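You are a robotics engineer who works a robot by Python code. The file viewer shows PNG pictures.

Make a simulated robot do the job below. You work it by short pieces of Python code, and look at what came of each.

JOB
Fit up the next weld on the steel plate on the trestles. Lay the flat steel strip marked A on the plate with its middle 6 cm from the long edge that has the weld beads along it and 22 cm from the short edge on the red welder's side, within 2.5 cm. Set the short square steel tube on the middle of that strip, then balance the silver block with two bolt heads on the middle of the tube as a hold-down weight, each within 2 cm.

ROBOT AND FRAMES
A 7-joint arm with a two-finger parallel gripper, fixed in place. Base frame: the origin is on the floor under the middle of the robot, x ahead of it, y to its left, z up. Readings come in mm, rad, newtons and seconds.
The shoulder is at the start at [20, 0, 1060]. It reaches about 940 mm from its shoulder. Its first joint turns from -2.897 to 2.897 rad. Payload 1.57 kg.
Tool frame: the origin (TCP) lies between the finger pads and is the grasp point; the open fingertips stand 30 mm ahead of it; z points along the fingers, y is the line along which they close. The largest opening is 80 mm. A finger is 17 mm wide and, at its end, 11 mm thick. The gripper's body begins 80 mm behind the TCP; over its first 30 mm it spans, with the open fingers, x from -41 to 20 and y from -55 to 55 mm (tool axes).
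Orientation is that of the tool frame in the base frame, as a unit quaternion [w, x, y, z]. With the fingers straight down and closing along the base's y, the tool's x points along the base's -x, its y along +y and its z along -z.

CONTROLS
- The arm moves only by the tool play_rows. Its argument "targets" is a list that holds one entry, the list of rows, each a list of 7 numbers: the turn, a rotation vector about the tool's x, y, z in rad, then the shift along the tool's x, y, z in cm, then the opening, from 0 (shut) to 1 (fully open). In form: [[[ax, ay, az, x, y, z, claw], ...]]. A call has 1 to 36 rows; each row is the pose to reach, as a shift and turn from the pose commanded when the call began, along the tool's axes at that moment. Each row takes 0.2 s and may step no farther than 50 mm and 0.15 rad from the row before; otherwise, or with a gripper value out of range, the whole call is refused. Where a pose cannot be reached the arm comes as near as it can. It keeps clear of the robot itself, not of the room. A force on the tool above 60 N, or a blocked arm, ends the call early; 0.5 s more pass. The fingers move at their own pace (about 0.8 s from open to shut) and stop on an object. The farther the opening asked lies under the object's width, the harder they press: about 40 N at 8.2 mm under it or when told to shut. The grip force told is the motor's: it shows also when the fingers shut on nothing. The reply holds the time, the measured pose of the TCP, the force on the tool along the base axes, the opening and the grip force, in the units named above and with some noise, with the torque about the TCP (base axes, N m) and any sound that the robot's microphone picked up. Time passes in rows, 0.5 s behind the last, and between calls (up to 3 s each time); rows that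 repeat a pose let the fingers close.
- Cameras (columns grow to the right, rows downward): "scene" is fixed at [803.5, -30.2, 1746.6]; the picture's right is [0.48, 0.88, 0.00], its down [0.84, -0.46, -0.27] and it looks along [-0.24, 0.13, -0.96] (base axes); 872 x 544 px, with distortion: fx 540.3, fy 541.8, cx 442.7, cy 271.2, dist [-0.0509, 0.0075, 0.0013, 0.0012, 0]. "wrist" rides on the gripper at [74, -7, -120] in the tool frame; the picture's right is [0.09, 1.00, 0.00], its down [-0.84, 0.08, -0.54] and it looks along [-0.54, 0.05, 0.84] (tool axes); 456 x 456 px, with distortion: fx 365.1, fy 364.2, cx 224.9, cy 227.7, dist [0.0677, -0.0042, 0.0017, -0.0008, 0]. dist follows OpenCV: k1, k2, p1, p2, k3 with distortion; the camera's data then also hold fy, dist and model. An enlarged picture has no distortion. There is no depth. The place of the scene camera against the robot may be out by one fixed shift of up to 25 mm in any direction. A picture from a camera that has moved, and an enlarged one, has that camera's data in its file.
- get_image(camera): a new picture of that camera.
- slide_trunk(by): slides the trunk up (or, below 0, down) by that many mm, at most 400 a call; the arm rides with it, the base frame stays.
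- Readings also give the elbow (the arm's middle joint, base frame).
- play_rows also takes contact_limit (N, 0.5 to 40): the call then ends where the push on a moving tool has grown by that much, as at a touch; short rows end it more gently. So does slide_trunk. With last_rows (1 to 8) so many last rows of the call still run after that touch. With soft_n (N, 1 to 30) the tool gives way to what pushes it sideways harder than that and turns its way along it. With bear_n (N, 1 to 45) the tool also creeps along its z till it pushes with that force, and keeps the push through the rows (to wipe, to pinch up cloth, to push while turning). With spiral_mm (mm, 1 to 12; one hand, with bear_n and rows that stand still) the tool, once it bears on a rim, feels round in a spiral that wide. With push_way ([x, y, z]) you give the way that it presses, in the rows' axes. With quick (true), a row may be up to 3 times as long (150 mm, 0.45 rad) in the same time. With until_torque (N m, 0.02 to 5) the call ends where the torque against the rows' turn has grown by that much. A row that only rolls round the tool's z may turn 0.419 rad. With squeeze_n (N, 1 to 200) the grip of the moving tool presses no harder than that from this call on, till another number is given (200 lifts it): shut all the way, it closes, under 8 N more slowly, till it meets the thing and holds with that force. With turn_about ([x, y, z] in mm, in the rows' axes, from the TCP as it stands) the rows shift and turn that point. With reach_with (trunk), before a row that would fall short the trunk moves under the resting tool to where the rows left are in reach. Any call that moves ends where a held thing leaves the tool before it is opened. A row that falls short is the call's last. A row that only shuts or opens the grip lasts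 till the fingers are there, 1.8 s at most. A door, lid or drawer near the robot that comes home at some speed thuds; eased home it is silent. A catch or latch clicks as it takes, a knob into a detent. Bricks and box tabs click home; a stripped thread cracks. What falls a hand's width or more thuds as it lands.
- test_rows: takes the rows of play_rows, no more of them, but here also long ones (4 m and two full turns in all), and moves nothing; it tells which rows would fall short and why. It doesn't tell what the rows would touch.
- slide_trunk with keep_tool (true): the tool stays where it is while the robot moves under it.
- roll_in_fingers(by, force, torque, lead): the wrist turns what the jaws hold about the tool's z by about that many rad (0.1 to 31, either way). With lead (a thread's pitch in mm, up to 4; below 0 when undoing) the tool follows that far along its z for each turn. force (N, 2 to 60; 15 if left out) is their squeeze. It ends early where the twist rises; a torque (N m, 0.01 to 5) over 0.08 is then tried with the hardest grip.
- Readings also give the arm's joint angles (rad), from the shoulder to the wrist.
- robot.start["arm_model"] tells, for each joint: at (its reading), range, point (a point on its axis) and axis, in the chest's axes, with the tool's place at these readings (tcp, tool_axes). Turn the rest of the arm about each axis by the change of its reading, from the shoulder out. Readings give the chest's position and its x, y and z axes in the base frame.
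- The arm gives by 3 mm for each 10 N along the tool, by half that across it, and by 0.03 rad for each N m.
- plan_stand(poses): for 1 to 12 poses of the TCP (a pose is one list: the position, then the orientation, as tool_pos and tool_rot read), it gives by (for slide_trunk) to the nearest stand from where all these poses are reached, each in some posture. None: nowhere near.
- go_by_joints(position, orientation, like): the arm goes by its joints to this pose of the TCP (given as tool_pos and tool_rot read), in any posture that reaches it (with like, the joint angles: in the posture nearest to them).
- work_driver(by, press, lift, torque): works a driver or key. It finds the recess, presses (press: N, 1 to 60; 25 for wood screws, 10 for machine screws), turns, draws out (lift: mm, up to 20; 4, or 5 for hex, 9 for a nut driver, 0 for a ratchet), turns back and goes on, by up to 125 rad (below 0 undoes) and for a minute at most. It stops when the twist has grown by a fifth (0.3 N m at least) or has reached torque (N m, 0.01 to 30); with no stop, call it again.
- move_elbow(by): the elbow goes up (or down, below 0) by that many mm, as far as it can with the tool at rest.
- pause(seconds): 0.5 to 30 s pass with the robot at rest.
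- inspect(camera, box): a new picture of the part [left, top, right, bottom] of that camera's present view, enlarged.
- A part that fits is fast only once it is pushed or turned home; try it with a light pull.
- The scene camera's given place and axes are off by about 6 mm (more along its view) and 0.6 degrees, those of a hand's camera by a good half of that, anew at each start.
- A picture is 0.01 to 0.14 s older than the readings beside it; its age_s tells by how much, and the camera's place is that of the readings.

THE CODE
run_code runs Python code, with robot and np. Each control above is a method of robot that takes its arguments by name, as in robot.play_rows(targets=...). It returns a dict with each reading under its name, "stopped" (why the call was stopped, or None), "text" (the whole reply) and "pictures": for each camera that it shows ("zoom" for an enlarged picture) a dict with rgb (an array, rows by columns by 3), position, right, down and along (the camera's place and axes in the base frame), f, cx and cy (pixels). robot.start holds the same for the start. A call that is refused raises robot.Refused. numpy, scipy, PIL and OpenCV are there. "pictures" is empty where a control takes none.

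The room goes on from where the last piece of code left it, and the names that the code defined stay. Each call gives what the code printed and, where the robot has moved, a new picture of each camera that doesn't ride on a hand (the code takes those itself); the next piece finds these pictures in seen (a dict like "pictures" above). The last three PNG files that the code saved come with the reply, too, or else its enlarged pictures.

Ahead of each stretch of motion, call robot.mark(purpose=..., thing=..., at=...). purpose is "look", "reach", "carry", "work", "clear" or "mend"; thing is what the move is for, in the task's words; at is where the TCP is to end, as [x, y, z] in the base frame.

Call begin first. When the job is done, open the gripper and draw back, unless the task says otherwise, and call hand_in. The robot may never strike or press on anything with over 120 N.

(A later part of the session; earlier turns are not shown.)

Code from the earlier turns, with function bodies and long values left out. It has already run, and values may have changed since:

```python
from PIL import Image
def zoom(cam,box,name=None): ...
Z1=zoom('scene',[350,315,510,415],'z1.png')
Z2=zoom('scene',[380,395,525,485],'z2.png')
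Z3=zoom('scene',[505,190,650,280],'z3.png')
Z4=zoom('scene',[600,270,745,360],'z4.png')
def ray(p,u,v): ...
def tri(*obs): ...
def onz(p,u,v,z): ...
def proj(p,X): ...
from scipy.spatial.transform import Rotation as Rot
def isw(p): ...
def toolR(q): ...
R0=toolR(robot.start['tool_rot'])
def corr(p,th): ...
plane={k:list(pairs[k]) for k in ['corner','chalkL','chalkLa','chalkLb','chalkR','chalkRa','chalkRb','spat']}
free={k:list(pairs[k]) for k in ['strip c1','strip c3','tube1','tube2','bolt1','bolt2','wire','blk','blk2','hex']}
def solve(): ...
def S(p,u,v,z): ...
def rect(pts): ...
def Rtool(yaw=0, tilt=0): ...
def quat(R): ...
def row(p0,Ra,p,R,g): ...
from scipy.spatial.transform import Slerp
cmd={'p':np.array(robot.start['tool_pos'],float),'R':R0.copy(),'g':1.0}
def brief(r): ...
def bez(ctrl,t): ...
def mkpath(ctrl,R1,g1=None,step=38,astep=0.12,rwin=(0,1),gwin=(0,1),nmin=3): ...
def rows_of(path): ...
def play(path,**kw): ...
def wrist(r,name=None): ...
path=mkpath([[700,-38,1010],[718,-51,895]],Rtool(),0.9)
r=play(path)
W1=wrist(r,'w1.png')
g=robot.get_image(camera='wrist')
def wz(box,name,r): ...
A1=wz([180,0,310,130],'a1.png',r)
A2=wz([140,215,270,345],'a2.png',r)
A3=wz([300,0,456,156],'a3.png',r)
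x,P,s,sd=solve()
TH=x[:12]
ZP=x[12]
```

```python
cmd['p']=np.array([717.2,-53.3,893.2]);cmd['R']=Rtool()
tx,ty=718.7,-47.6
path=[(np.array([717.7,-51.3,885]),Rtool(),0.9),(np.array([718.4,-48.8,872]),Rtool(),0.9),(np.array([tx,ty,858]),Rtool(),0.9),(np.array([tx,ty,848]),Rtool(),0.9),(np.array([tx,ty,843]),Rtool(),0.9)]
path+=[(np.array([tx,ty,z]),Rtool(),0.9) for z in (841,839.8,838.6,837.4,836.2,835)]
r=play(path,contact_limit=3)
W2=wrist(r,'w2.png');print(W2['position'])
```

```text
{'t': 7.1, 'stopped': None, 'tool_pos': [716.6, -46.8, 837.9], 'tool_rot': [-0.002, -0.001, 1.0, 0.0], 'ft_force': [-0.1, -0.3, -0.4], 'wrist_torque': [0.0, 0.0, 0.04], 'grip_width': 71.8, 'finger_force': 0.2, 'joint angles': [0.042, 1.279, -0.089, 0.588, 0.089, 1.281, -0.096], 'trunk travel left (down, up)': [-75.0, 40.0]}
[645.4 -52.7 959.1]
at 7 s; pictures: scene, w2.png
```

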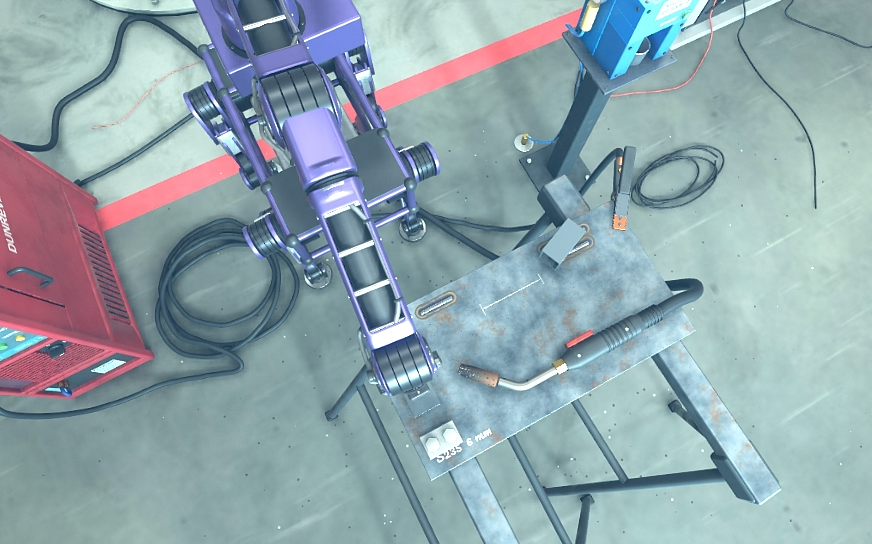

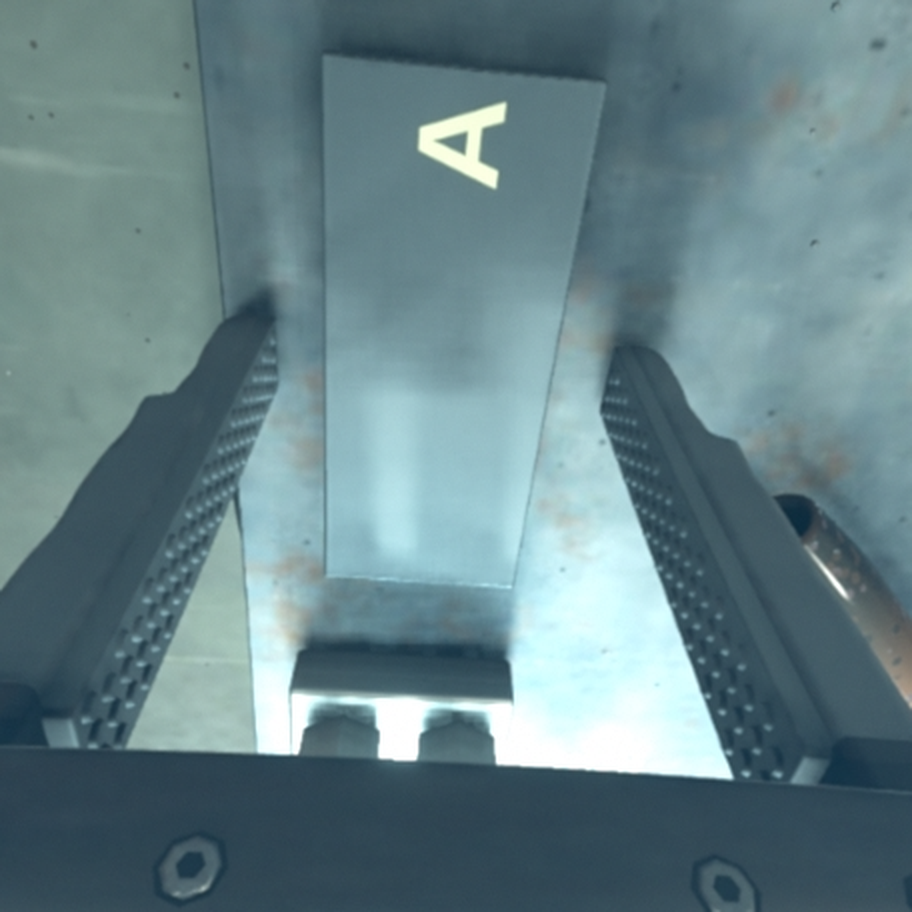

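```python
B1=wz([150,10,320,180],'b1.png',r)
B2=wz([140,230,280,370],'b2.png',r)
for k in ('strip c1','strip c2','strip c3','strip c4'):
    print(k,proj(corr(B1,TH),P[k]),proj(corr(B2,TH),P[k]))
```

```text
{'position': array([645.4, -52.7, 959.1]), 'f': 983.6, 'cx': 200.8, 'cy': 580.3}
{'position': array([645.4, -52.7, 959.1]), 'f': 1192.9, 'cx': 276.2, 'cy': -6.0}
strip c1 [26.7 48.5] [  65.  -650.9]
strip c2 [399.5  84.3] [ 517.2 -607.5]
strip c3 [280.6 751.8] [373. 202.]
strip c4 [ 30.6 736.6] [ 69.8 183.5]
at 7 s; pictures: b1.png, b2.png
```

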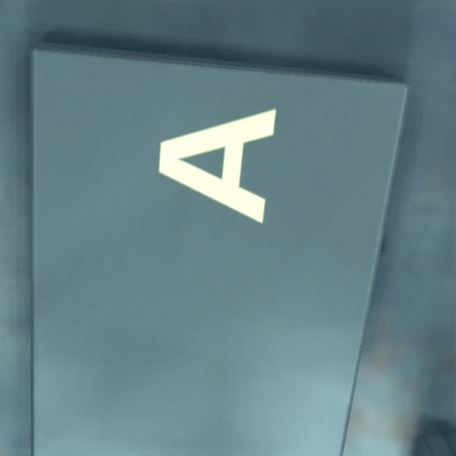

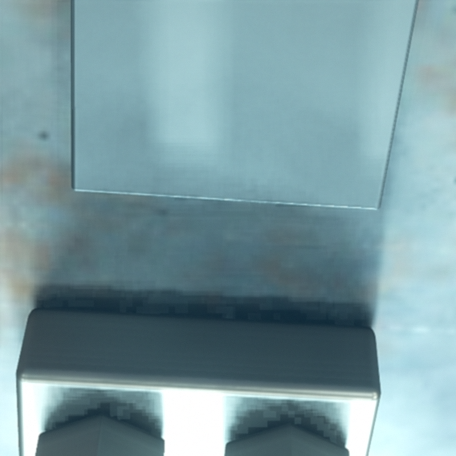

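```python
cmd['p']=np.array([717.5,-46.3,837.3])
r=play([(cmd['p'],cmd['R'],0.5)]*3)
W3=wrist(r,'w3.png');print(W3['position'])
```

```text
{'t': 8.3, 'stopped': None, 'tool_pos': [716.5, -46.9, 838.0], 'tool_rot': [-0.002, -0.001, 1.0, 0.0], 'ft_force': [-0.4, -0.2, 0.0], 'wrist_torque': [-0.05, 0.11, 0.04], 'grip_width': 49.6, 'finger_force': 39.7, 'joint angles': [0.042, 1.279, -0.089, 0.59, 0.089, 1.281, -0.096], 'trunk travel left (down, up)': [-75.0, 40.0]}
[645.3 -52.7 959.1]
at 8 s; pictures: scene, w3.png
```

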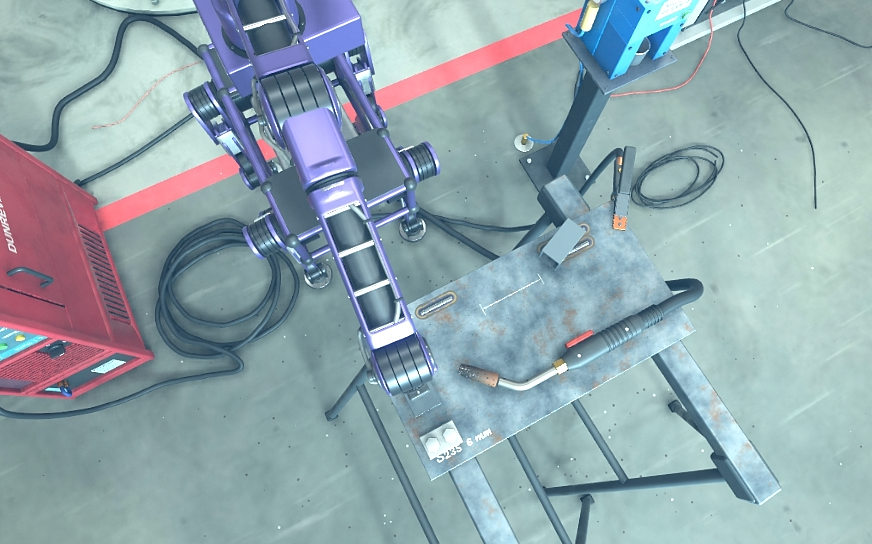

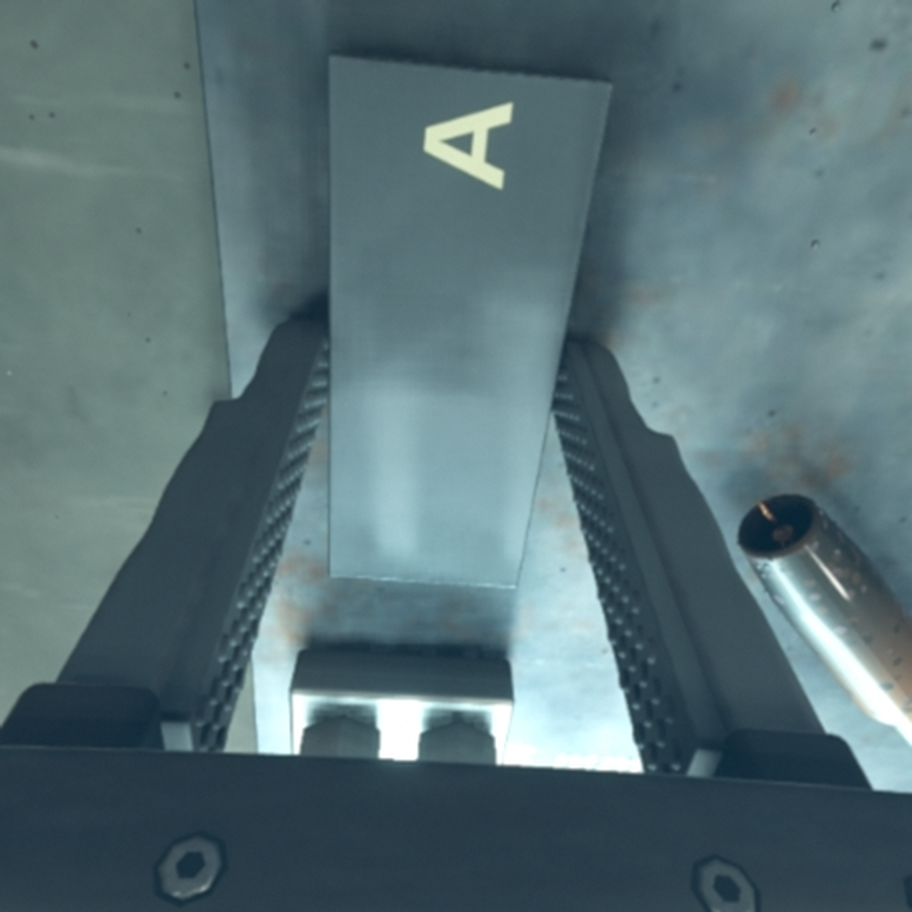

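```python
robot.mark(purpose='carry',thing='flat steel strip marked A',at=[660.5,127,838])
path=mkpath([[717,-46,935],[655,20,915],[660.5,127,935],[660.5,127,853]],Rtool(-90),rwin=(0.12,0.88),astep=0.14)
for p,R,g in path: print(p,round(np.degrees(np.arctan2(R[1,1],R[0,1]))-90))
t=robot.test_rows(targets=[rows_of(path)])['text'];print(t)
if t.startswith('every'):
    r=play(path)
    W4=wrist(r,'w4.png');print(W4['position'])
```

```text
[717.4 -46.2 841.3] 0
[717.2 -46.  847.4] 0
[716.5 -45.2 855.3] 0
[715.1 -43.6 864.9] 0
[712.6 -40.4 875.7] -3
[708.6 -34.9 886.8] -9
[703.  -26.3 897. ] -16
[696.4 -14.9 905.2] -23
[689.5  -1.3 910.9] -30
[683.   13.9 914.5] -37
[677.1  30.  916.2] -45
[672.   46.5 916.1] -53
[667.9  62.8 914.4] -60
[664.7  78.5 911. ] -67
[662.5  92.9 905.8] -74
[661.2 105.3 898.6] -81
[660.6 114.9 889.7] -87
[660.4 121.2 880.1] -90
[660.4 124.7 870.9] -90
[660.5 126.3 863.1] -90
[660.5 126.9 857. ] -90
[660.5 127.  853. ] -90
every row is in reach
{'t': 13.1, 'stopped': None, 'tool_pos': [663.3, 128.2, 852.4], 'tool_rot': [-0.002, 0.709, 0.706, -0.001], 'ft_force': [0.2, 0.0, -2.7], 'wrist_torque': [0.02, -0.01, -0.03], 'grip_width': 49.6, 'finger_force': 40.0, 'joint angles': [-0.36, 1.072, -0.349, 1.009, 0.344, 1.114, 1.606], 'trunk travel left (down, up)': [-75.0, 40.0]}
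[656.7 200.7 974.2]
at 13 s; pictures: scene, w4.png
```

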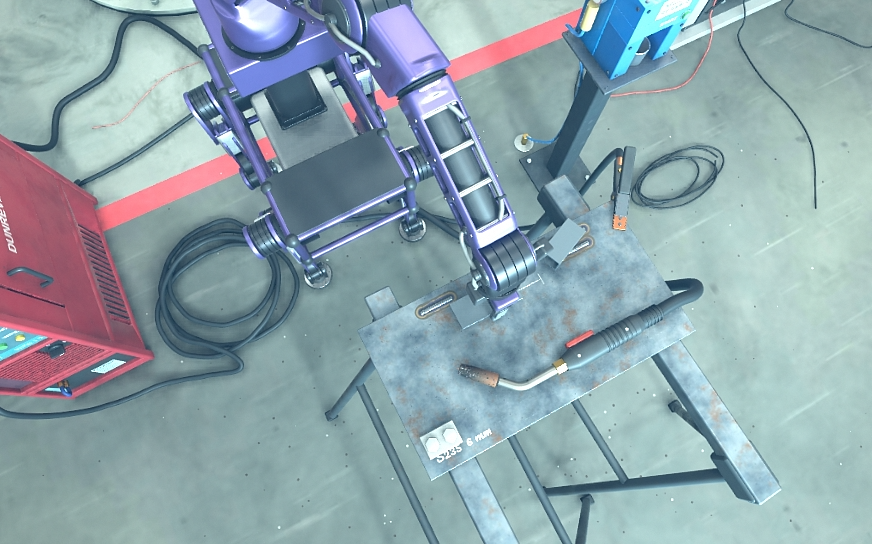

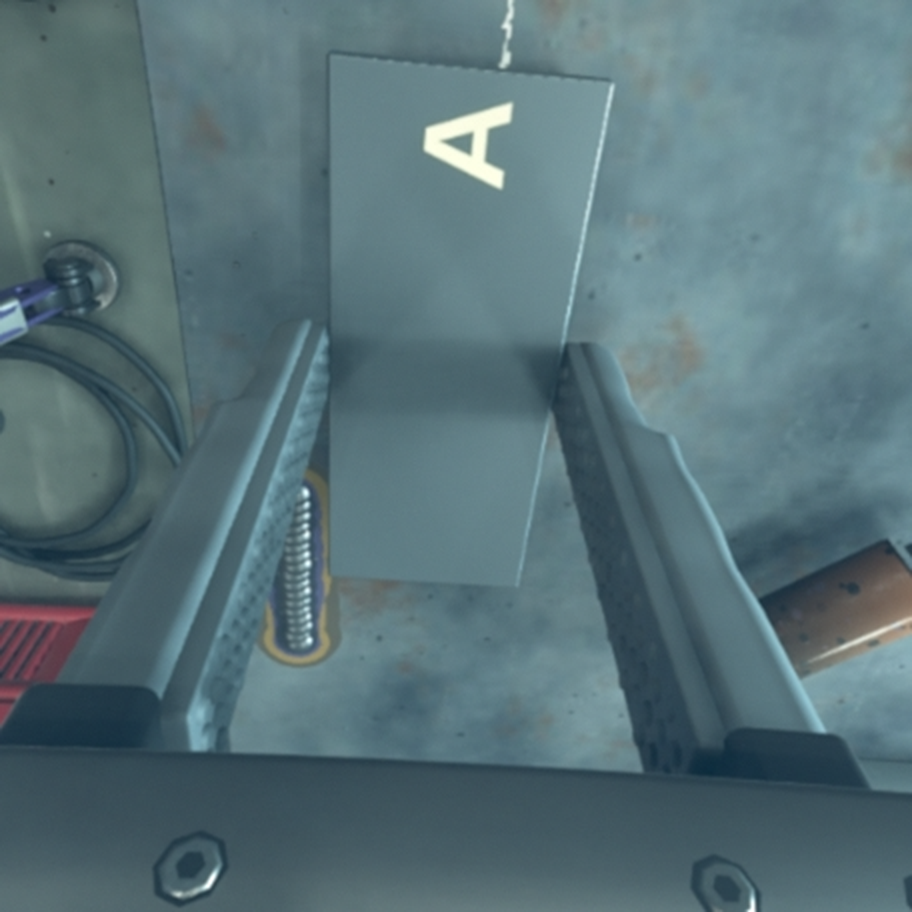

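```python
print('edge',S(W4,137/2,0,807),S(W4,188/2,420/2,807),'chalk',S(W4,507/2,40/2,807),'bead',S(W4,303/2,490/2,807),S(W4,299/2,648/2,807))
print('strip',[S(W4,u/2,v/2,827) for u,v in ((330,53),(613,83),(518,586),(331,576))])
path=[(np.array([659.5,126.5,847]),cmd['R'],0.5),(np.array([658.5,126,842]),cmd['R'],0.5)]+[(np.array([658.5,126,z]),cmd['R'],0.5) for z in (840.5,839.3,838.1,837,836,835,834)]
r=play(path,contact_limit=3)
W5=wrist(r,'w5.png');print(W5['position'])
```

```text
edge [600.1 189.3 807. ] [598.7  97.8 807. ] chalk [670.  189.7 807. ] bead [627.7  77.8 807. ] [625.3  14.9 807. ]
strip [array([638.5, 186.3, 827. ]), array([688., 186., 827.]), array([687.9,  65.7, 827. ]), array([638.2,  65.1, 827. ])]
STOP t: 15.4
tool_pos: [659.6, 126.1, 837.1]
tool_rot: [-0.003, 0.709, 0.706, -0.001]
ft_force: [0.7, -0.6, -2.8]
wrist_torque: [0.06, -0.02, -0.02]
grip_width: 49.6
finger_force: 40.2
joint angles: [-0.36, 1.082, -0.344, 1.035, 0.347, 1.079, 1.597]
elbow: [337.0, 106.1, 1200.0]
joints allow a turn about the tool's z of: [1.571, -5.061]
trunk travel left (down, up): [-75.0, 40.0]
chest position: [0.6, -0.3, 1059.7]
chest axes: [[1.0, 0.0, -0.0001], [0.0, 1.0, 0.0], [0.0001, 0.0, 1.0]]
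stopped in row 9: the force on the tool changed by as much as was asked; the commanded pose now lies on the row's line, as far along as the tool got
{'t': 15.4, 'stopped': "stopped in row 9: the force on the tool changed by as much as was asked; the commanded pose now lies on the row's line, as far along as the tool got", 'tool_pos': [659.6, 126.1, 837.1], 'tool_rot': [-0.003, 0.709, 0.706, -0.001], 'ft_force': [0.7, -0.6, -2.8], 'wrist_torque': [0.06, -0.02, -0.02], 'grip_width': 49.6, 'finger_force': 40.2, 'joint angles': [-0.36, 1.082, -0.344, 1.035, 0.347, 1.079, 1.597], 'trunk travel left (down, up)': [-75.0, 40.0]}
[654.8 199.9 957.9]
at 15 s; pictures: scene, w5.png
```

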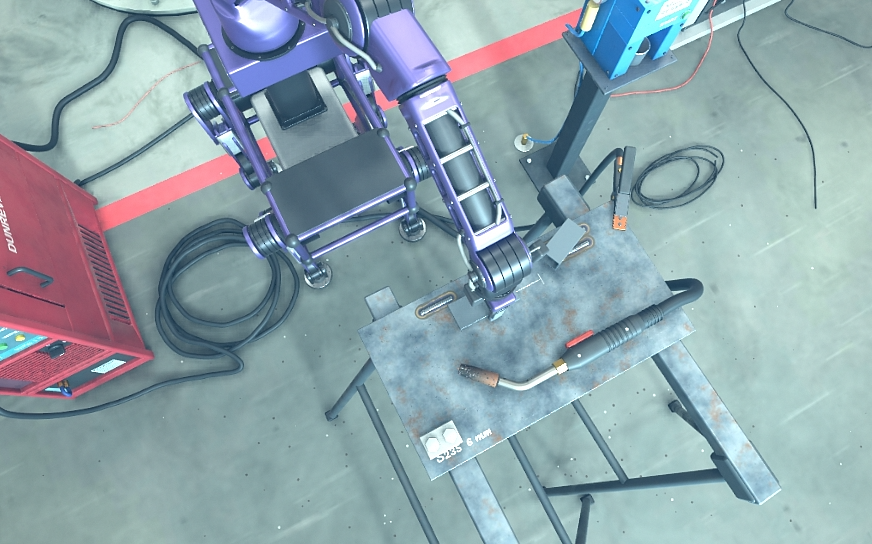

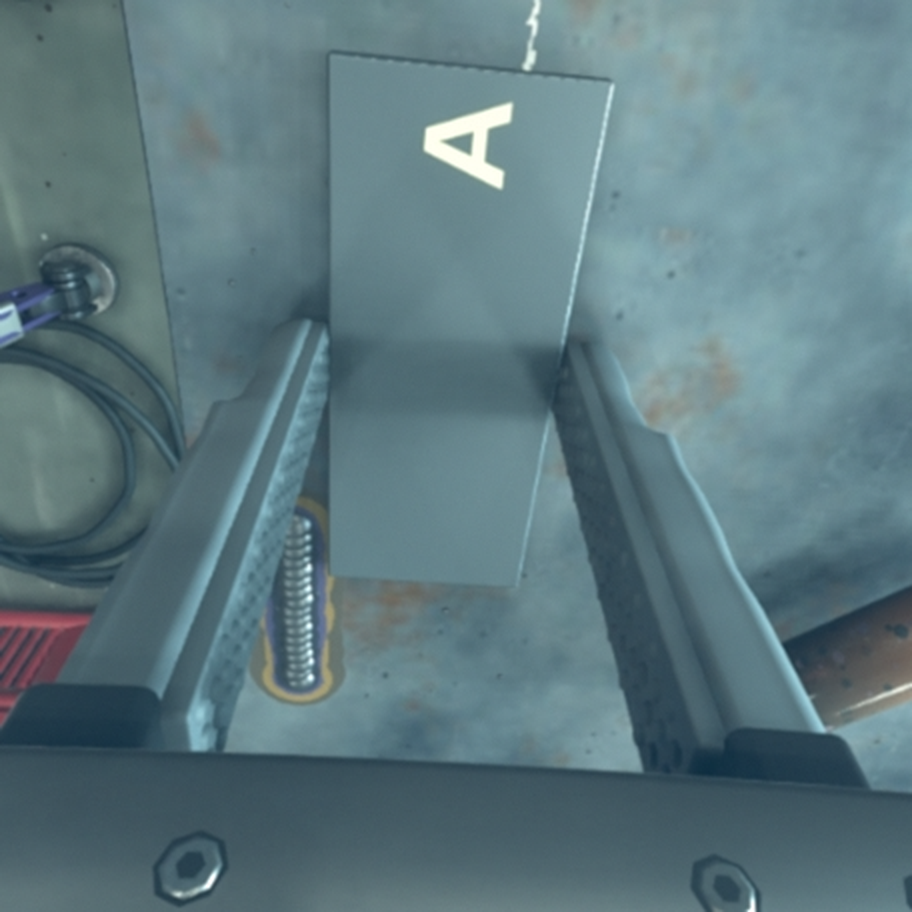

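```python
ZP=806.5
tube=rect([S(Z3,378,171,846.4),S(Z3,483,251,846.4),S(Z3,326,447,846.4),S(Z3,220,368,846.4)])
cmd['p']=np.array([659.3,126.1,837.0])
robot.mark(purpose='clear',thing='flat steel strip marked A',at=[659.5,126,850])
r=play([(cmd['p'],cmd['R'],0.85)]*2)
robot.mark(purpose='reach',thing='short square steel tube',at=[float(tube[0]),float(tube[1]),846])
path=mkpath([[659,126,925],[640,270,945],[tube[0],tube[1],892]],Rtool(-67.4),0.85,rwin=(0.2,0.9))
t=robot.test_rows(targets=[rows_of(path)])['text'];print(len(path),t)
if t.startswith('every'):
    r=play(path)
    W6=wrist(r,'w6.png');print(W6['position'])
```

```text
centre [633.8 297.1 846.4] edges [38.9, 78.8, 38.3, 79.9] angles [21.7, -67.2, -156.8, 113.2]
[[600.2 326.4 846.4]
 [636.4 340.8 846.4]
 [666.9 268.1 846.4]
 [631.7 253.  846.4]]
{'t': 16.1, 'stopped': None, 'tool_pos': [659.7, 126.1, 837.2], 'tool_rot': [-0.002, 0.709, 0.706, 0.0], 'ft_force': [-0.3, 0.0, 0.1], 'wrist_torque': [-0.03, 0.02, 0.02], 'grip_width': 68.6, 'finger_force': 0.0, 'joint angles': [-0.36, 1.084, -0.344, 1.033, 0.347, 1.079, 1.597], 'trunk travel left (down, up)': [-75.0, 40.0]}
9 every row is in reach
{'t': 18.4, 'stopped': None, 'tool_pos': [634.8, 297.7, 892.4], 'tool_rot': [0.002, 0.558, 0.83, 0.0], 'ft_force': [-0.4, -0.4, 0.1], 'wrist_torque': [0.0, 0.01, 0.0], 'grip_width': 68.6, 'finger_force': 0.0, 'joint angles': [-0.553, 1.124, -0.278, 0.763, 0.257, 1.281, 1.539], 'trunk travel left (down, up)': [-75.0, 40.0]}
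[ 601.3  364.4 1011.8]
at 18 s; pictures: scene, w6.png
```

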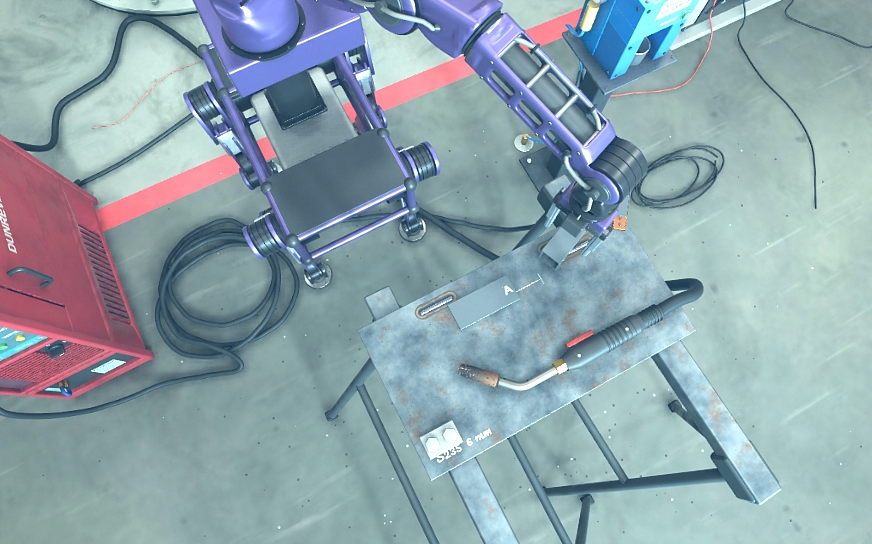

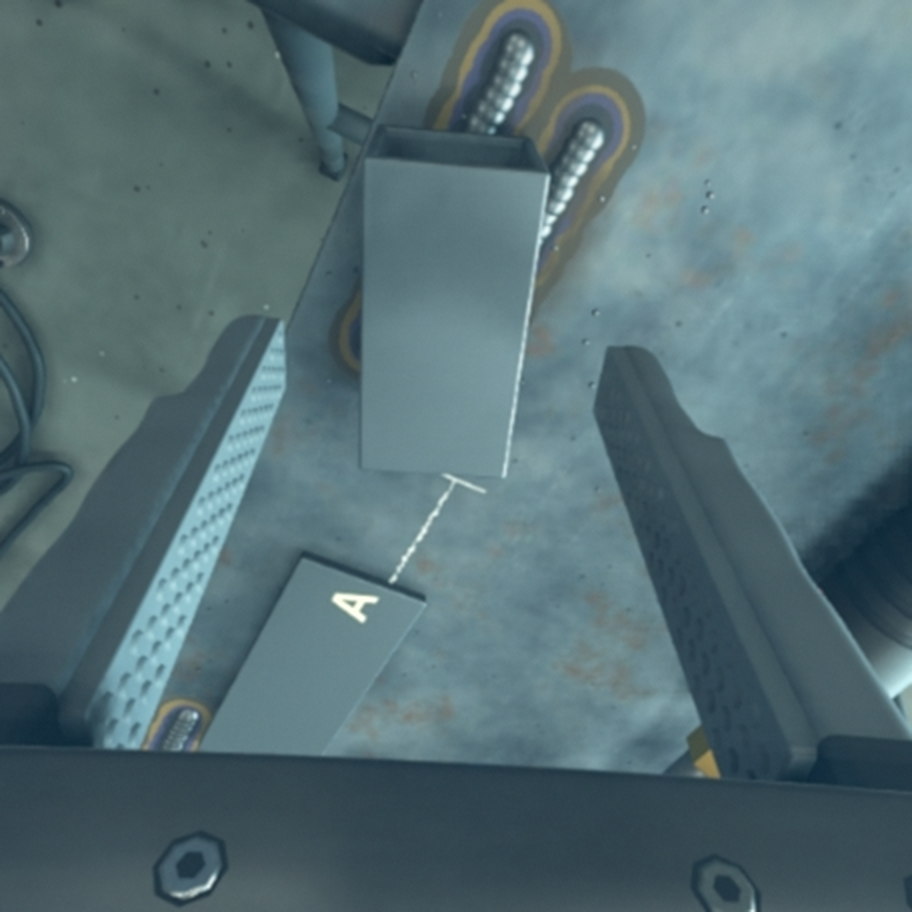

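```python
tube2=rect([S(W6,u/2,v/2,846.4) for u,v in ((364,157),(550,174),(506,477),(360,467))])
Z6=zoom('scene',[410,255,555,345],'z6.png')
print(S(W6,302/2,557/2,812.5),S(W6,426/2,602/2,812.5))
```

```text
centre [635.7 298.3 846.4] edges [39.3, 78.7, 39.7, 78.8] angles [22.5, -66.9, -157.4, 112.8]
[[602.1 327.  846.4]
 [638.5 342.1 846.4]
 [669.3 269.6 846.4]
 [632.7 254.4 846.4]]
[636.1 187.2 812.5] [684.8 187.6 812.5]
at 18 s; pictures: z6.png
```

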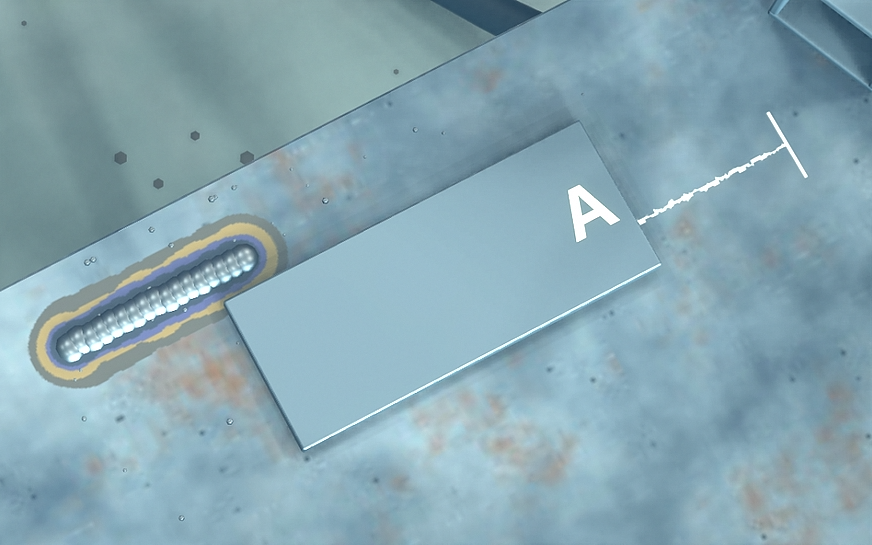

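```python
stripC=rect([S(Z6,u,v,812.5) for u,v in ((226,301),(581,121),(661,264),(305,450))])
C=[S(Z1,41,83,ZP),S(Z3,641,64,ZP),S(Z4,571,361,ZP),S(Z2,309,513,ZP)]
def dline(p,a,b):
    d=(b-a)[:2];d/=np.linalg.norm(d);v=(p-a)[:2];return abs(d[0]*v[1]-d[1]*v[0])
print('from bead edge',dline(stripC,C[0],C[1]),'from welder edge',dline(stripC,C[0],C[3]))
path=mkpath([[634.5,297.5,846]],cmd['R'],0.85,step=20,nmin=4)
path+=[(path[-1][0],cmd['R'],0.85),(path[-1][0],cmd['R'],0.36),(path[-1][0],cmd['R'],0.36)]
r=play(path)
W7=wrist(r,'w7.png');print(W7['position'])
```

```text
centre [659.1 125.4 812.5] edges [119.2, 48.9, 118.8, 49.5] angles [89.8, -0.8, -89.9, 179.7]
[[634.2  66.1 812.5]
 [634.7 185.3 812.5]
 [683.6 184.6 812.5]
 [683.8  65.8 812.5]]
from bead edge 59.81113827662536 from welder edge 219.62774602938978
{'t': 20.5, 'stopped': None, 'tool_pos': [634.7, 298.5, 846.6], 'tool_rot': [0.001, 0.553, 0.833, -0.001], 'ft_force': [0.1, 0.0, 0.6], 'wrist_torque': [0.03, -0.03, 0.03], 'grip_width': 39.6, 'finger_force': 39.7, 'joint angles': [-0.553, 1.178, -0.267, 0.787, 0.262, 1.201, 1.527], 'trunk travel left (down, up)': [-75.0, 40.0]}
[600.1 363.2 966.9]
at 21 s; pictures: scene, w7.png
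```

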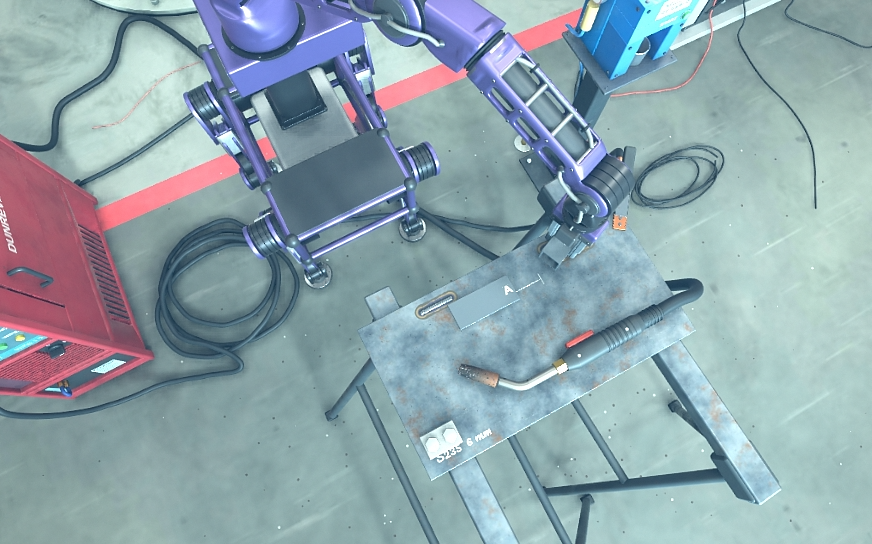

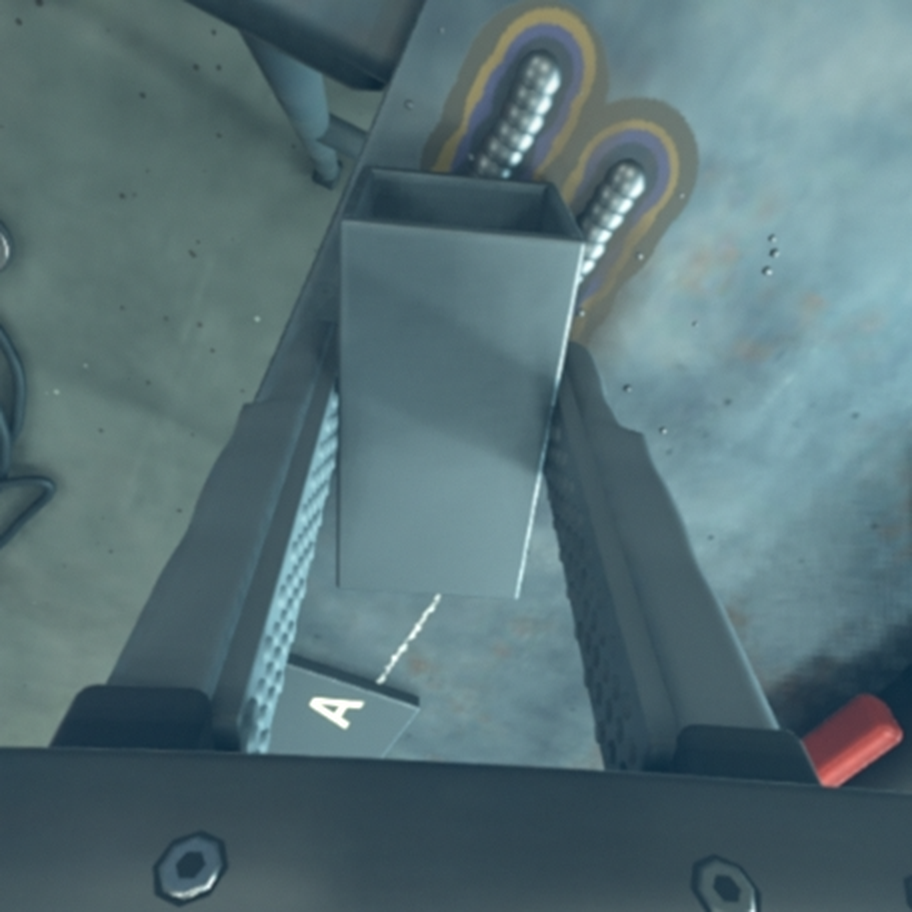

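```python
rect([S(W7,u/2,v/2,846.4) for u,v in ((342,220),(585,242),(518,598),(337,586))])
robot.mark(purpose='carry',thing='short square steel tube',at=[659.3,125.6,852.5])
path=mkpath([[634.5,297.5,905],[659,126,915],[659,125.8,863]],Rtool(-90),rwin=(0.15,0.85),step=32)
t=robot.test_rows(targets=[rows_of(path)])['text'];print(len(path),t)
if t.startswith('every'):
    r=play(path)
    W8=wrist(r,'w8.png');print(W8['position'])
```

```text
centre [635.6 297.  846.4] edges [39.2, 79.3, 39.8, 79.2] angles [22.9, -66.9, -157.3, 112.6]
[[602.1 325.9 846.4]
 [638.3 341.1 846.4]
 [669.4 268.2 846.4]
 [632.6 252.8 846.4]]
10 every row is in reach
{'t': 23.0, 'stopped': None, 'tool_pos': [661.8, 127.4, 863.8], 'tool_rot': [0.0, 0.706, 0.708, -0.002], 'ft_force': [0.0, -0.2, -2.6], 'wrist_torque': [0.0, 0.0, 0.0], 'grip_width': 39.6, 'finger_force': 39.6, 'joint angles': [-0.356, 1.049, -0.337, 1.019, 0.321, 1.124, 1.609], 'trunk travel left (down, up)': [-75.0, 40.0]}
[654.9 201.2 984.8]
at 23 s; pictures: scene, w8.png
```

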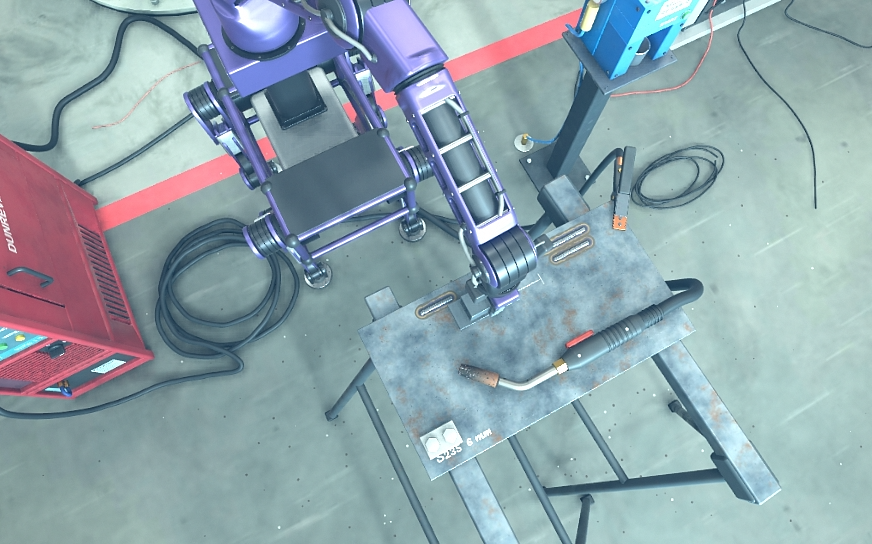

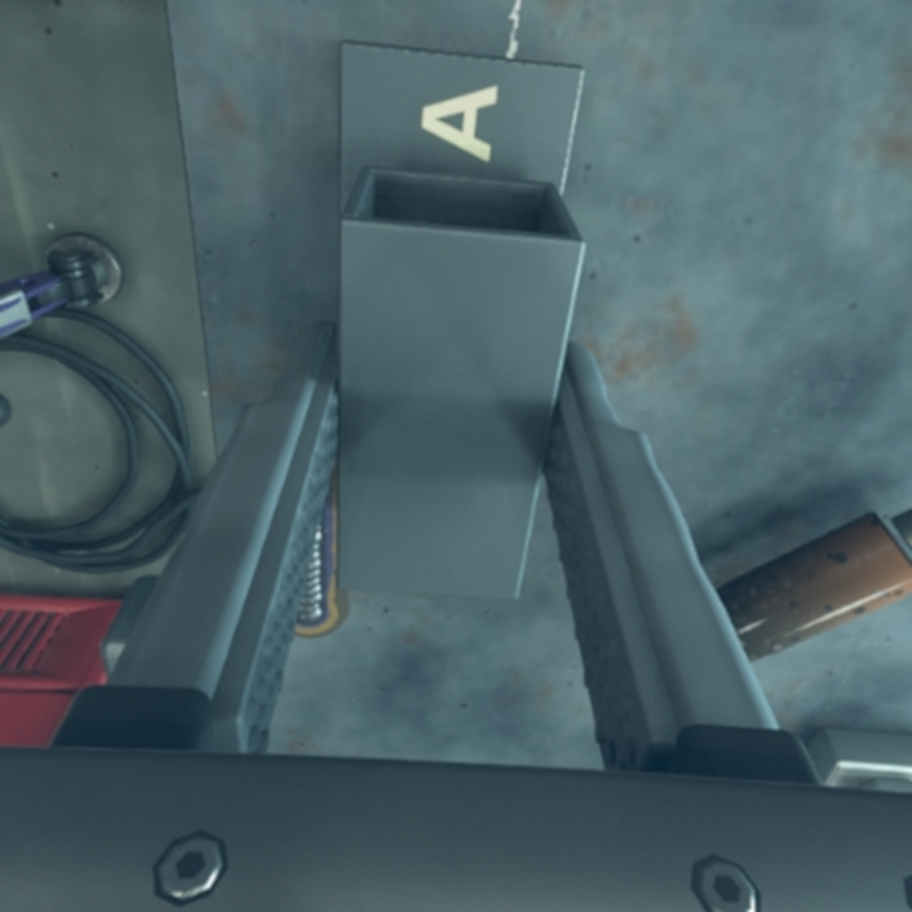

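```python
tc=rect([S(W8,u/2,v/2,864.2) for u,v in ((342,220),(585,242),(518,598),(337,586))])
a,b=S(W8,342/2,42/2,812.5),S(W8,584/2,68/2,812.5);sm=(a+b)/2-[0,59.7,0];print(a,b,sm,'offset',tc-sm)
d=np.clip((sm-tc)[:2]*0.7,-3,3);px,py=cmd['p'][:2]+d
path=[(np.array([px,py,857]),cmd['R'],0.36)]+[(np.array([px,py,z]),cmd['R'],0.36) for z in (854.5,853.2,852,851,850,849,848)]
r=play(path,contact_limit=3)
W9=wrist(r,'w9.png');print(W9['position'])
```

```text
centre [661.9 126.3 864.2] edges [39.2, 79.4, 39.9, 79.3] angles [0.2, -89.6, -179.9, 89.9]
[[642.2 165.9 864.2]
 [681.4 166.  864.2]
 [682.   86.6 864.2]
 [642.1  86.5 864.2]]
[635.9 186.  812.5] [685.1 186.1 812.5] [660.5 126.4 812.5] offset [ 1.4 -0.1 51.7]
STOP t: 25.2
tool_pos: [658.5, 126.7, 852.5]
tool_rot: [0.0, 0.706, 0.708, -0.002]
ft_force: [0.1, 0.4, -1.7]
wrist_torque: [0.02, -0.07, -0.02]
grip_width: 39.6
finger_force: 39.7
joint angles: [-0.358, 1.058, -0.333, 1.038, 0.325, 1.096, 1.606]
elbow: [334.2, 105.0, 1211.0]
joints allow a turn about the tool's z of: [1.571, -5.061]
trunk travel left (down, up): [-75.0, 40.0]
chest position: [0.6, -0.3, 1059.7]
chest axes: [[1.0, 0.0, -0.0002], [0.0, 1.0, 0.0], [0.0002, 0.0, 1.0]]
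stopped in row 8: the force on the tool changed by as much as was asked; the commanded pose now lies on the row's line, as far along as the tool got
{'t': 25.2, 'stopped': "stopped in row 8: the force on the tool changed by as much as was asked; the commanded pose now lies on the row's line, as far along as the tool got", 'tool_pos': [658.5, 126.7, 852.5], 'tool_rot': [0.0, 0.706, 0.708, -0.002], 'ft_force': [0.1, 0.4, -1.7], 'wrist_torque': [0.02, -0.07, -0.02], 'grip_width': 39.6, 'finger_force': 39.7, 'joint angles': [-0.358, 1.058, -0.333, 1.038, 0.325, 1.096, 1.606], 'trunk travel left (down, up)': [-75.0, 40.0]}
[652.3 201.1 971.6]
at 25 s; pictures: scene, w9.png
```

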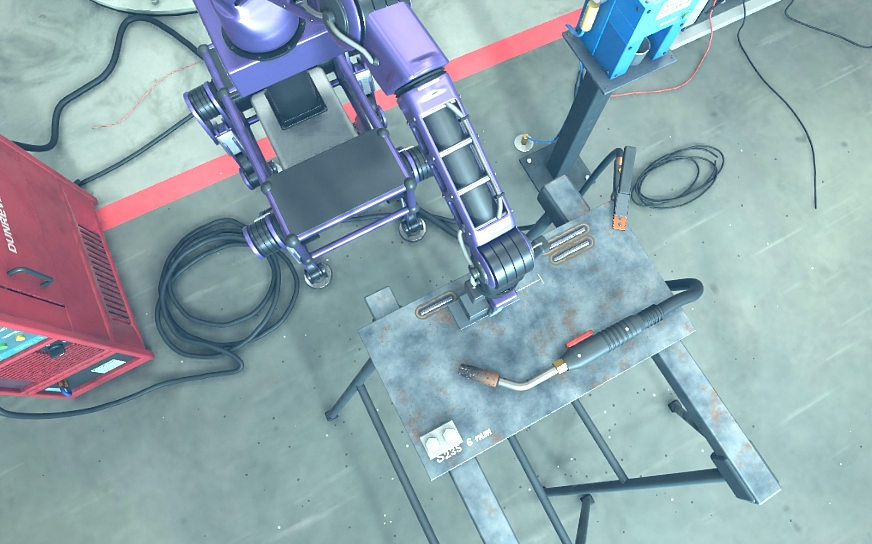

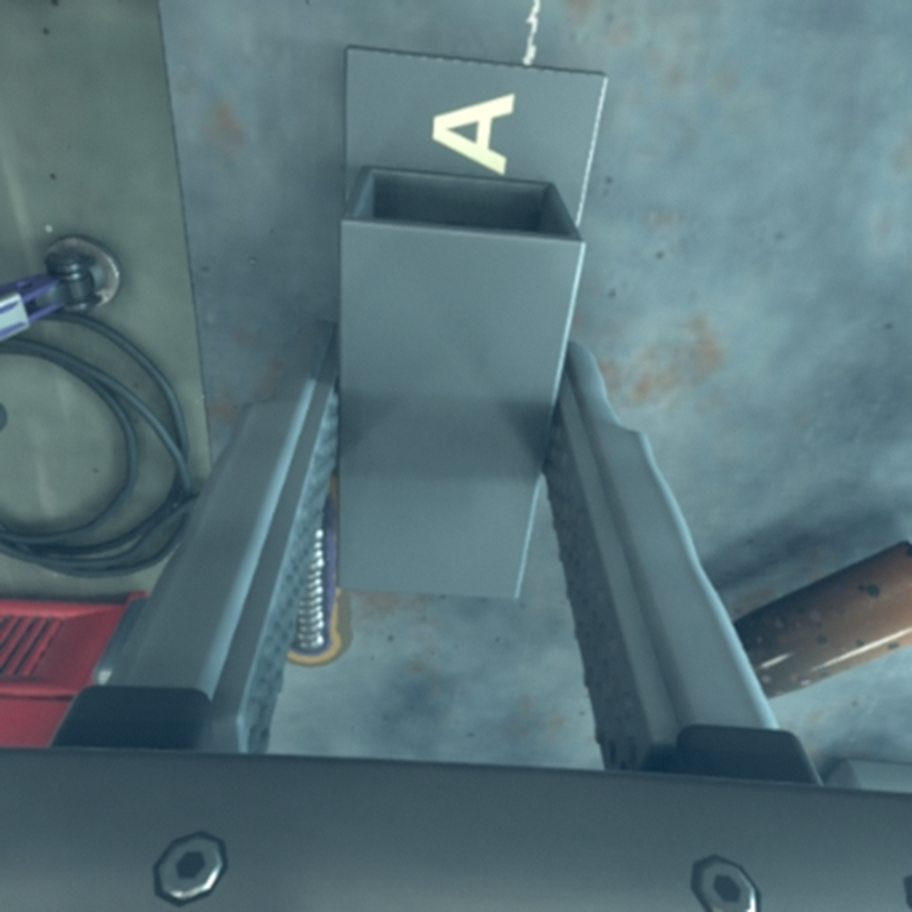

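```python
blk=rect([S(Z2,431,151,822.6),S(Z2,498,282,822.6),S(Z2,304,388,822.6),S(Z2,239,257,822.6)])
cmd['p']=np.array([658.2,125.9,851.6])
robot.mark(purpose='clear',thing='short square steel tube',at=[658.5,126,900])
r=play([(cmd['p'],cmd['R'],0.8)]*2)
RB=Rtool(0,30);zb=RB[:,2]
grasp=np.array([blk[0]-11,blk[1],839.5]);hover=grasp-50*zb
robot.mark(purpose='reach',thing='silver block with two bolt heads',at=[float(v) for v in grasp])
path=mkpath([[658,126,965],[690,40,945],hover-70*zb,hover],RB,1.0,rwin=(0.17,0.95),gwin=(0.15,0.6),astep=0.14)
for p,R,g in path: print(p,p+30*R[:,2],round(g,2))
t=robot.test_rows(targets=[rows_of(path)])['text'];print(len(path),t)
if t.startswith('every'):
    r=play(path)
    W10=wrist(r,'w10.png');print(W10['position'])
```

```text
centre [829.7 -49.2 822.6] edges [38.8, 59.3, 38.2, 59.4] angles [0.1, -90.2, -179.7, 90.3]
[[810.3 -19.5 822.6]
 [849.1 -19.5 822.6]
 [848.9 -78.7 822.6]
 [810.6 -78.9 822.6]]
{'t': 25.9, 'stopped': None, 'tool_pos': [658.3, 125.6, 851.4], 'tool_rot': [0.0, 0.706, 0.708, -0.002], 'ft_force': [0.7, -0.3, 0.5], 'wrist_torque': [0.02, 0.02, 0.0], 'grip_width': 63.7, 'finger_force': 0.0, 'joint angles': [-0.356, 1.056, -0.333, 1.04, 0.325, 1.094, 1.604], 'trunk travel left (down, up)': [-75.0, 40.0]}
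[658.2 125.9 856.2] [658.2 125.9 826.2] 0.8
[658.3 125.6 863. ] [658.3 125.6 833. ] 0.8
[658.6 124.7 871.9] [658.6 124.7 841.9] 0.8
[659.4 122.8 882.9] [659.4 122.8 852.9] 0.8
[660.9 119.2 895.3] [660.9 119.2 865.3] 0.8
[663.6 112.8 908.2] [664.1 112.3 878.2] 0.82
[668.2 102.8 920.2] [669.6 101.7 890.3] 0.85
[674.7  89.6 929.6] [677.2  87.8 899.8] 0.87
[682.8  74.3 935.8] [686.5  71.8 906.1] 0.9
[692.1  57.9 939. ] [697.1  55.  909.6] 0.93
[702.2  41.4 939.9] [708.6  38.2 910.8] 0.96
[712.8  25.2 938.9] [720.7  21.9 910.2] 0.98
[723.9   9.8 936.4] [733.1   6.6 908. ] 1.0
[735.   -4.4 932.5] [745.5  -7.3 904.6] 1.0
[746.  -17.  927.5] [757.6 -19.5 899.9] 1.0
[756.6 -27.8 921.4] [769.2 -29.7 894.2] 1.0
[766.4 -36.3 914.4] [779.9 -37.7 887.6] 1.0
[775.  -42.4 906.8] [789.2 -43.2 880.4] 1.0
[782.1 -46.3 899.2] [796.9 -46.6 873.1] 1.0
[787.6 -48.3 892.3] [802.6 -48.3 866.3] 1.0
[791.4 -49.  886.7] [806.4 -49.  860.7] 1.0
[793.7 -49.2 882.8] [808.7 -49.2 856.8] 1.0
22 every row is in reach
{'t': 30.7, 'stopped': None, 'tool_pos': [794.0, -49.9, 881.8], 'tool_rot': [0.259, 0.001, 0.966, 0.001], 'ft_force': [0.0, 0.7, 0.1], 'wrist_torque': [-0.01, 0.0, -0.03], 'grip_width': 78.8, 'finger_force': 0.1, 'joint angles': [0.096, 1.075, 0.045, 0.955, 0.005, 0.592, -0.087], 'trunk travel left (down, up)': [-75.0, 40.0]}
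[670.9 -55.8 949.8]
at 31 s; pictures: scene, w10.png
```

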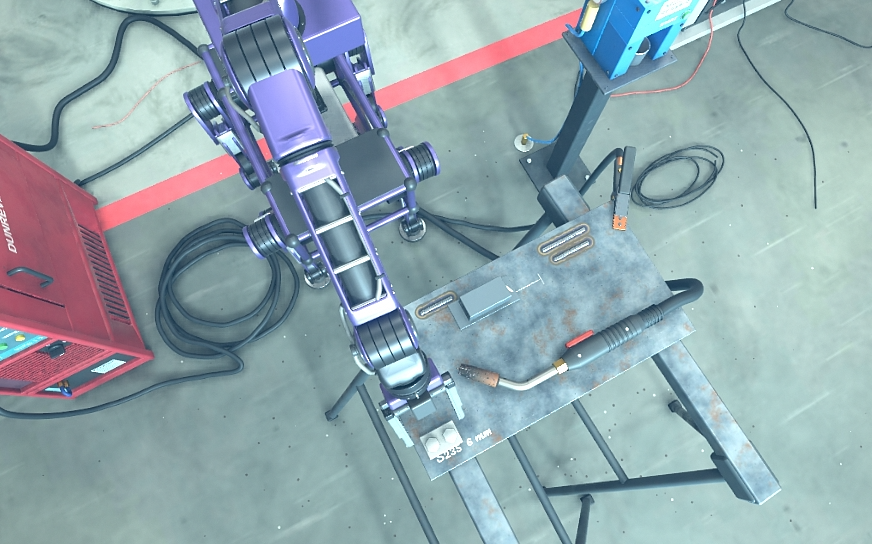

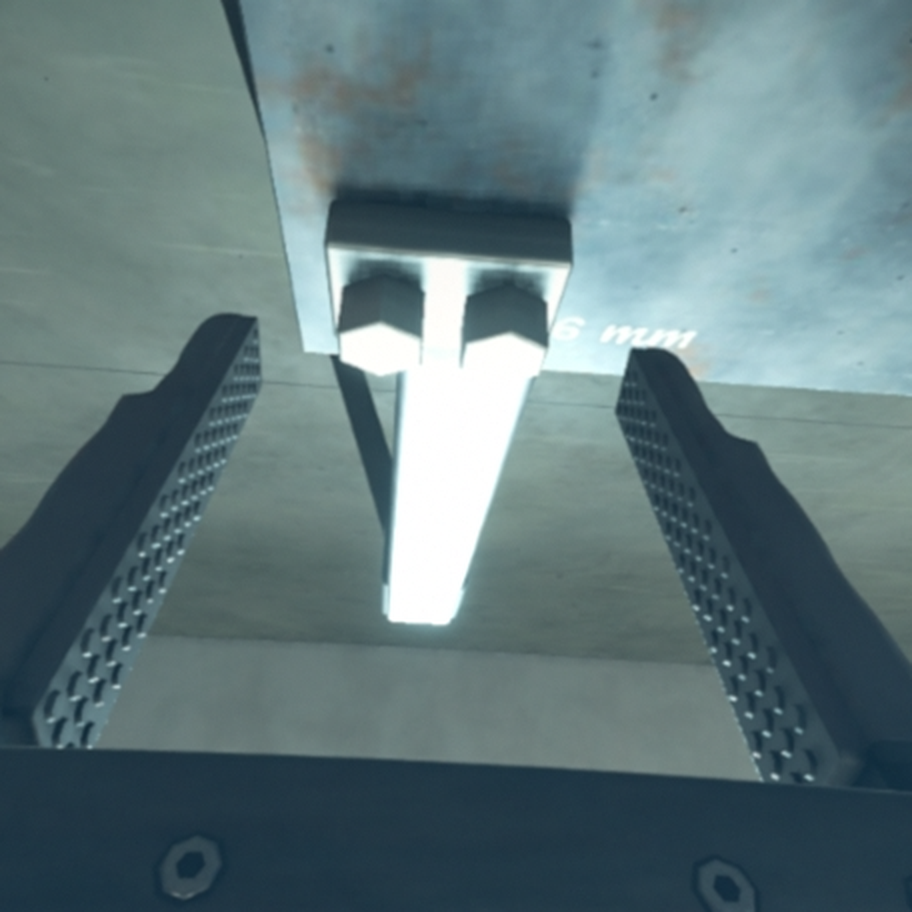

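```python
print(S(W10,328/2,246/2,822.6),S(W10,571/2,266/2,822.6),S(W10,333/2,201/2,806.5),S(W10,569/2,219/2,806.5))
Z7=zoom('scene',[410,255,555,345],'z7.png')
```

```text
[811.3 -78.5 822.6] [810.9 -18.6 822.6] [812.5 -79.1 806.5] [811.4 -18.5 806.5]
at 31 s; pictures: z7.png
```

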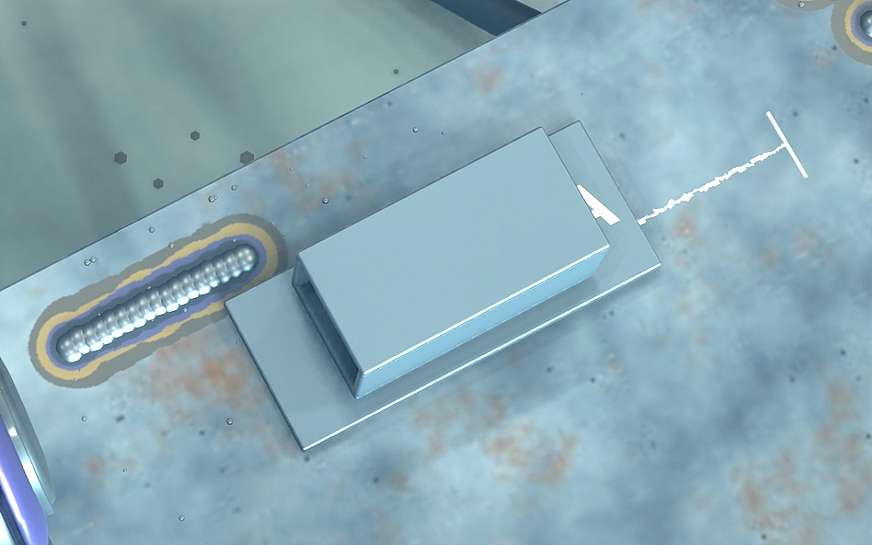

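```python
tubeC=rect([S(Z7,u,v,852.5) for u,v in ((299,255),(542,127),(609,245),(364,374))]);print(tubeC-stripC)
path=mkpath([[819.3,-48.5,840]],RB,1.0,step=18,nmin=4)
e=path[-1][0]
path+=[(e,RB,1.0),(e,RB,0.6),(e,RB,0.6)]
r=play(path)
W11=wrist(r,'w11.png');print(W11['position'])
```

```text
centre [658.4 125.3 852.5] edges [79.0, 38.8, 78.8, 38.4] angles [90.7, -0.2, -89.7, -180.0]
[[639.6  85.9 852.5]
 [638.7 164.8 852.5]
 [677.5 164.7 852.5]
 [678.   85.9 852.5]]
[-0.6 -0.1 40. ]
{'t': 32.5, 'stopped': None, 'tool_pos': [819.1, -47.9, 839.7], 'tool_rot': [0.258, 0.001, 0.966, 0.0], 'ft_force': [0.4, -0.2, -0.9], 'wrist_torque': [0.02, 0.02, -0.03], 'grip_width': 61.8, 'finger_force': 39.6, 'joint angles': [0.084, 1.251, 0.042, 0.726, 0.003, 0.646, -0.08], 'trunk travel left (down, up)': [-75.0, 40.0]}
[696.3 -54.2 908. ]
at 33 s; pictures: scene, w11.png
```

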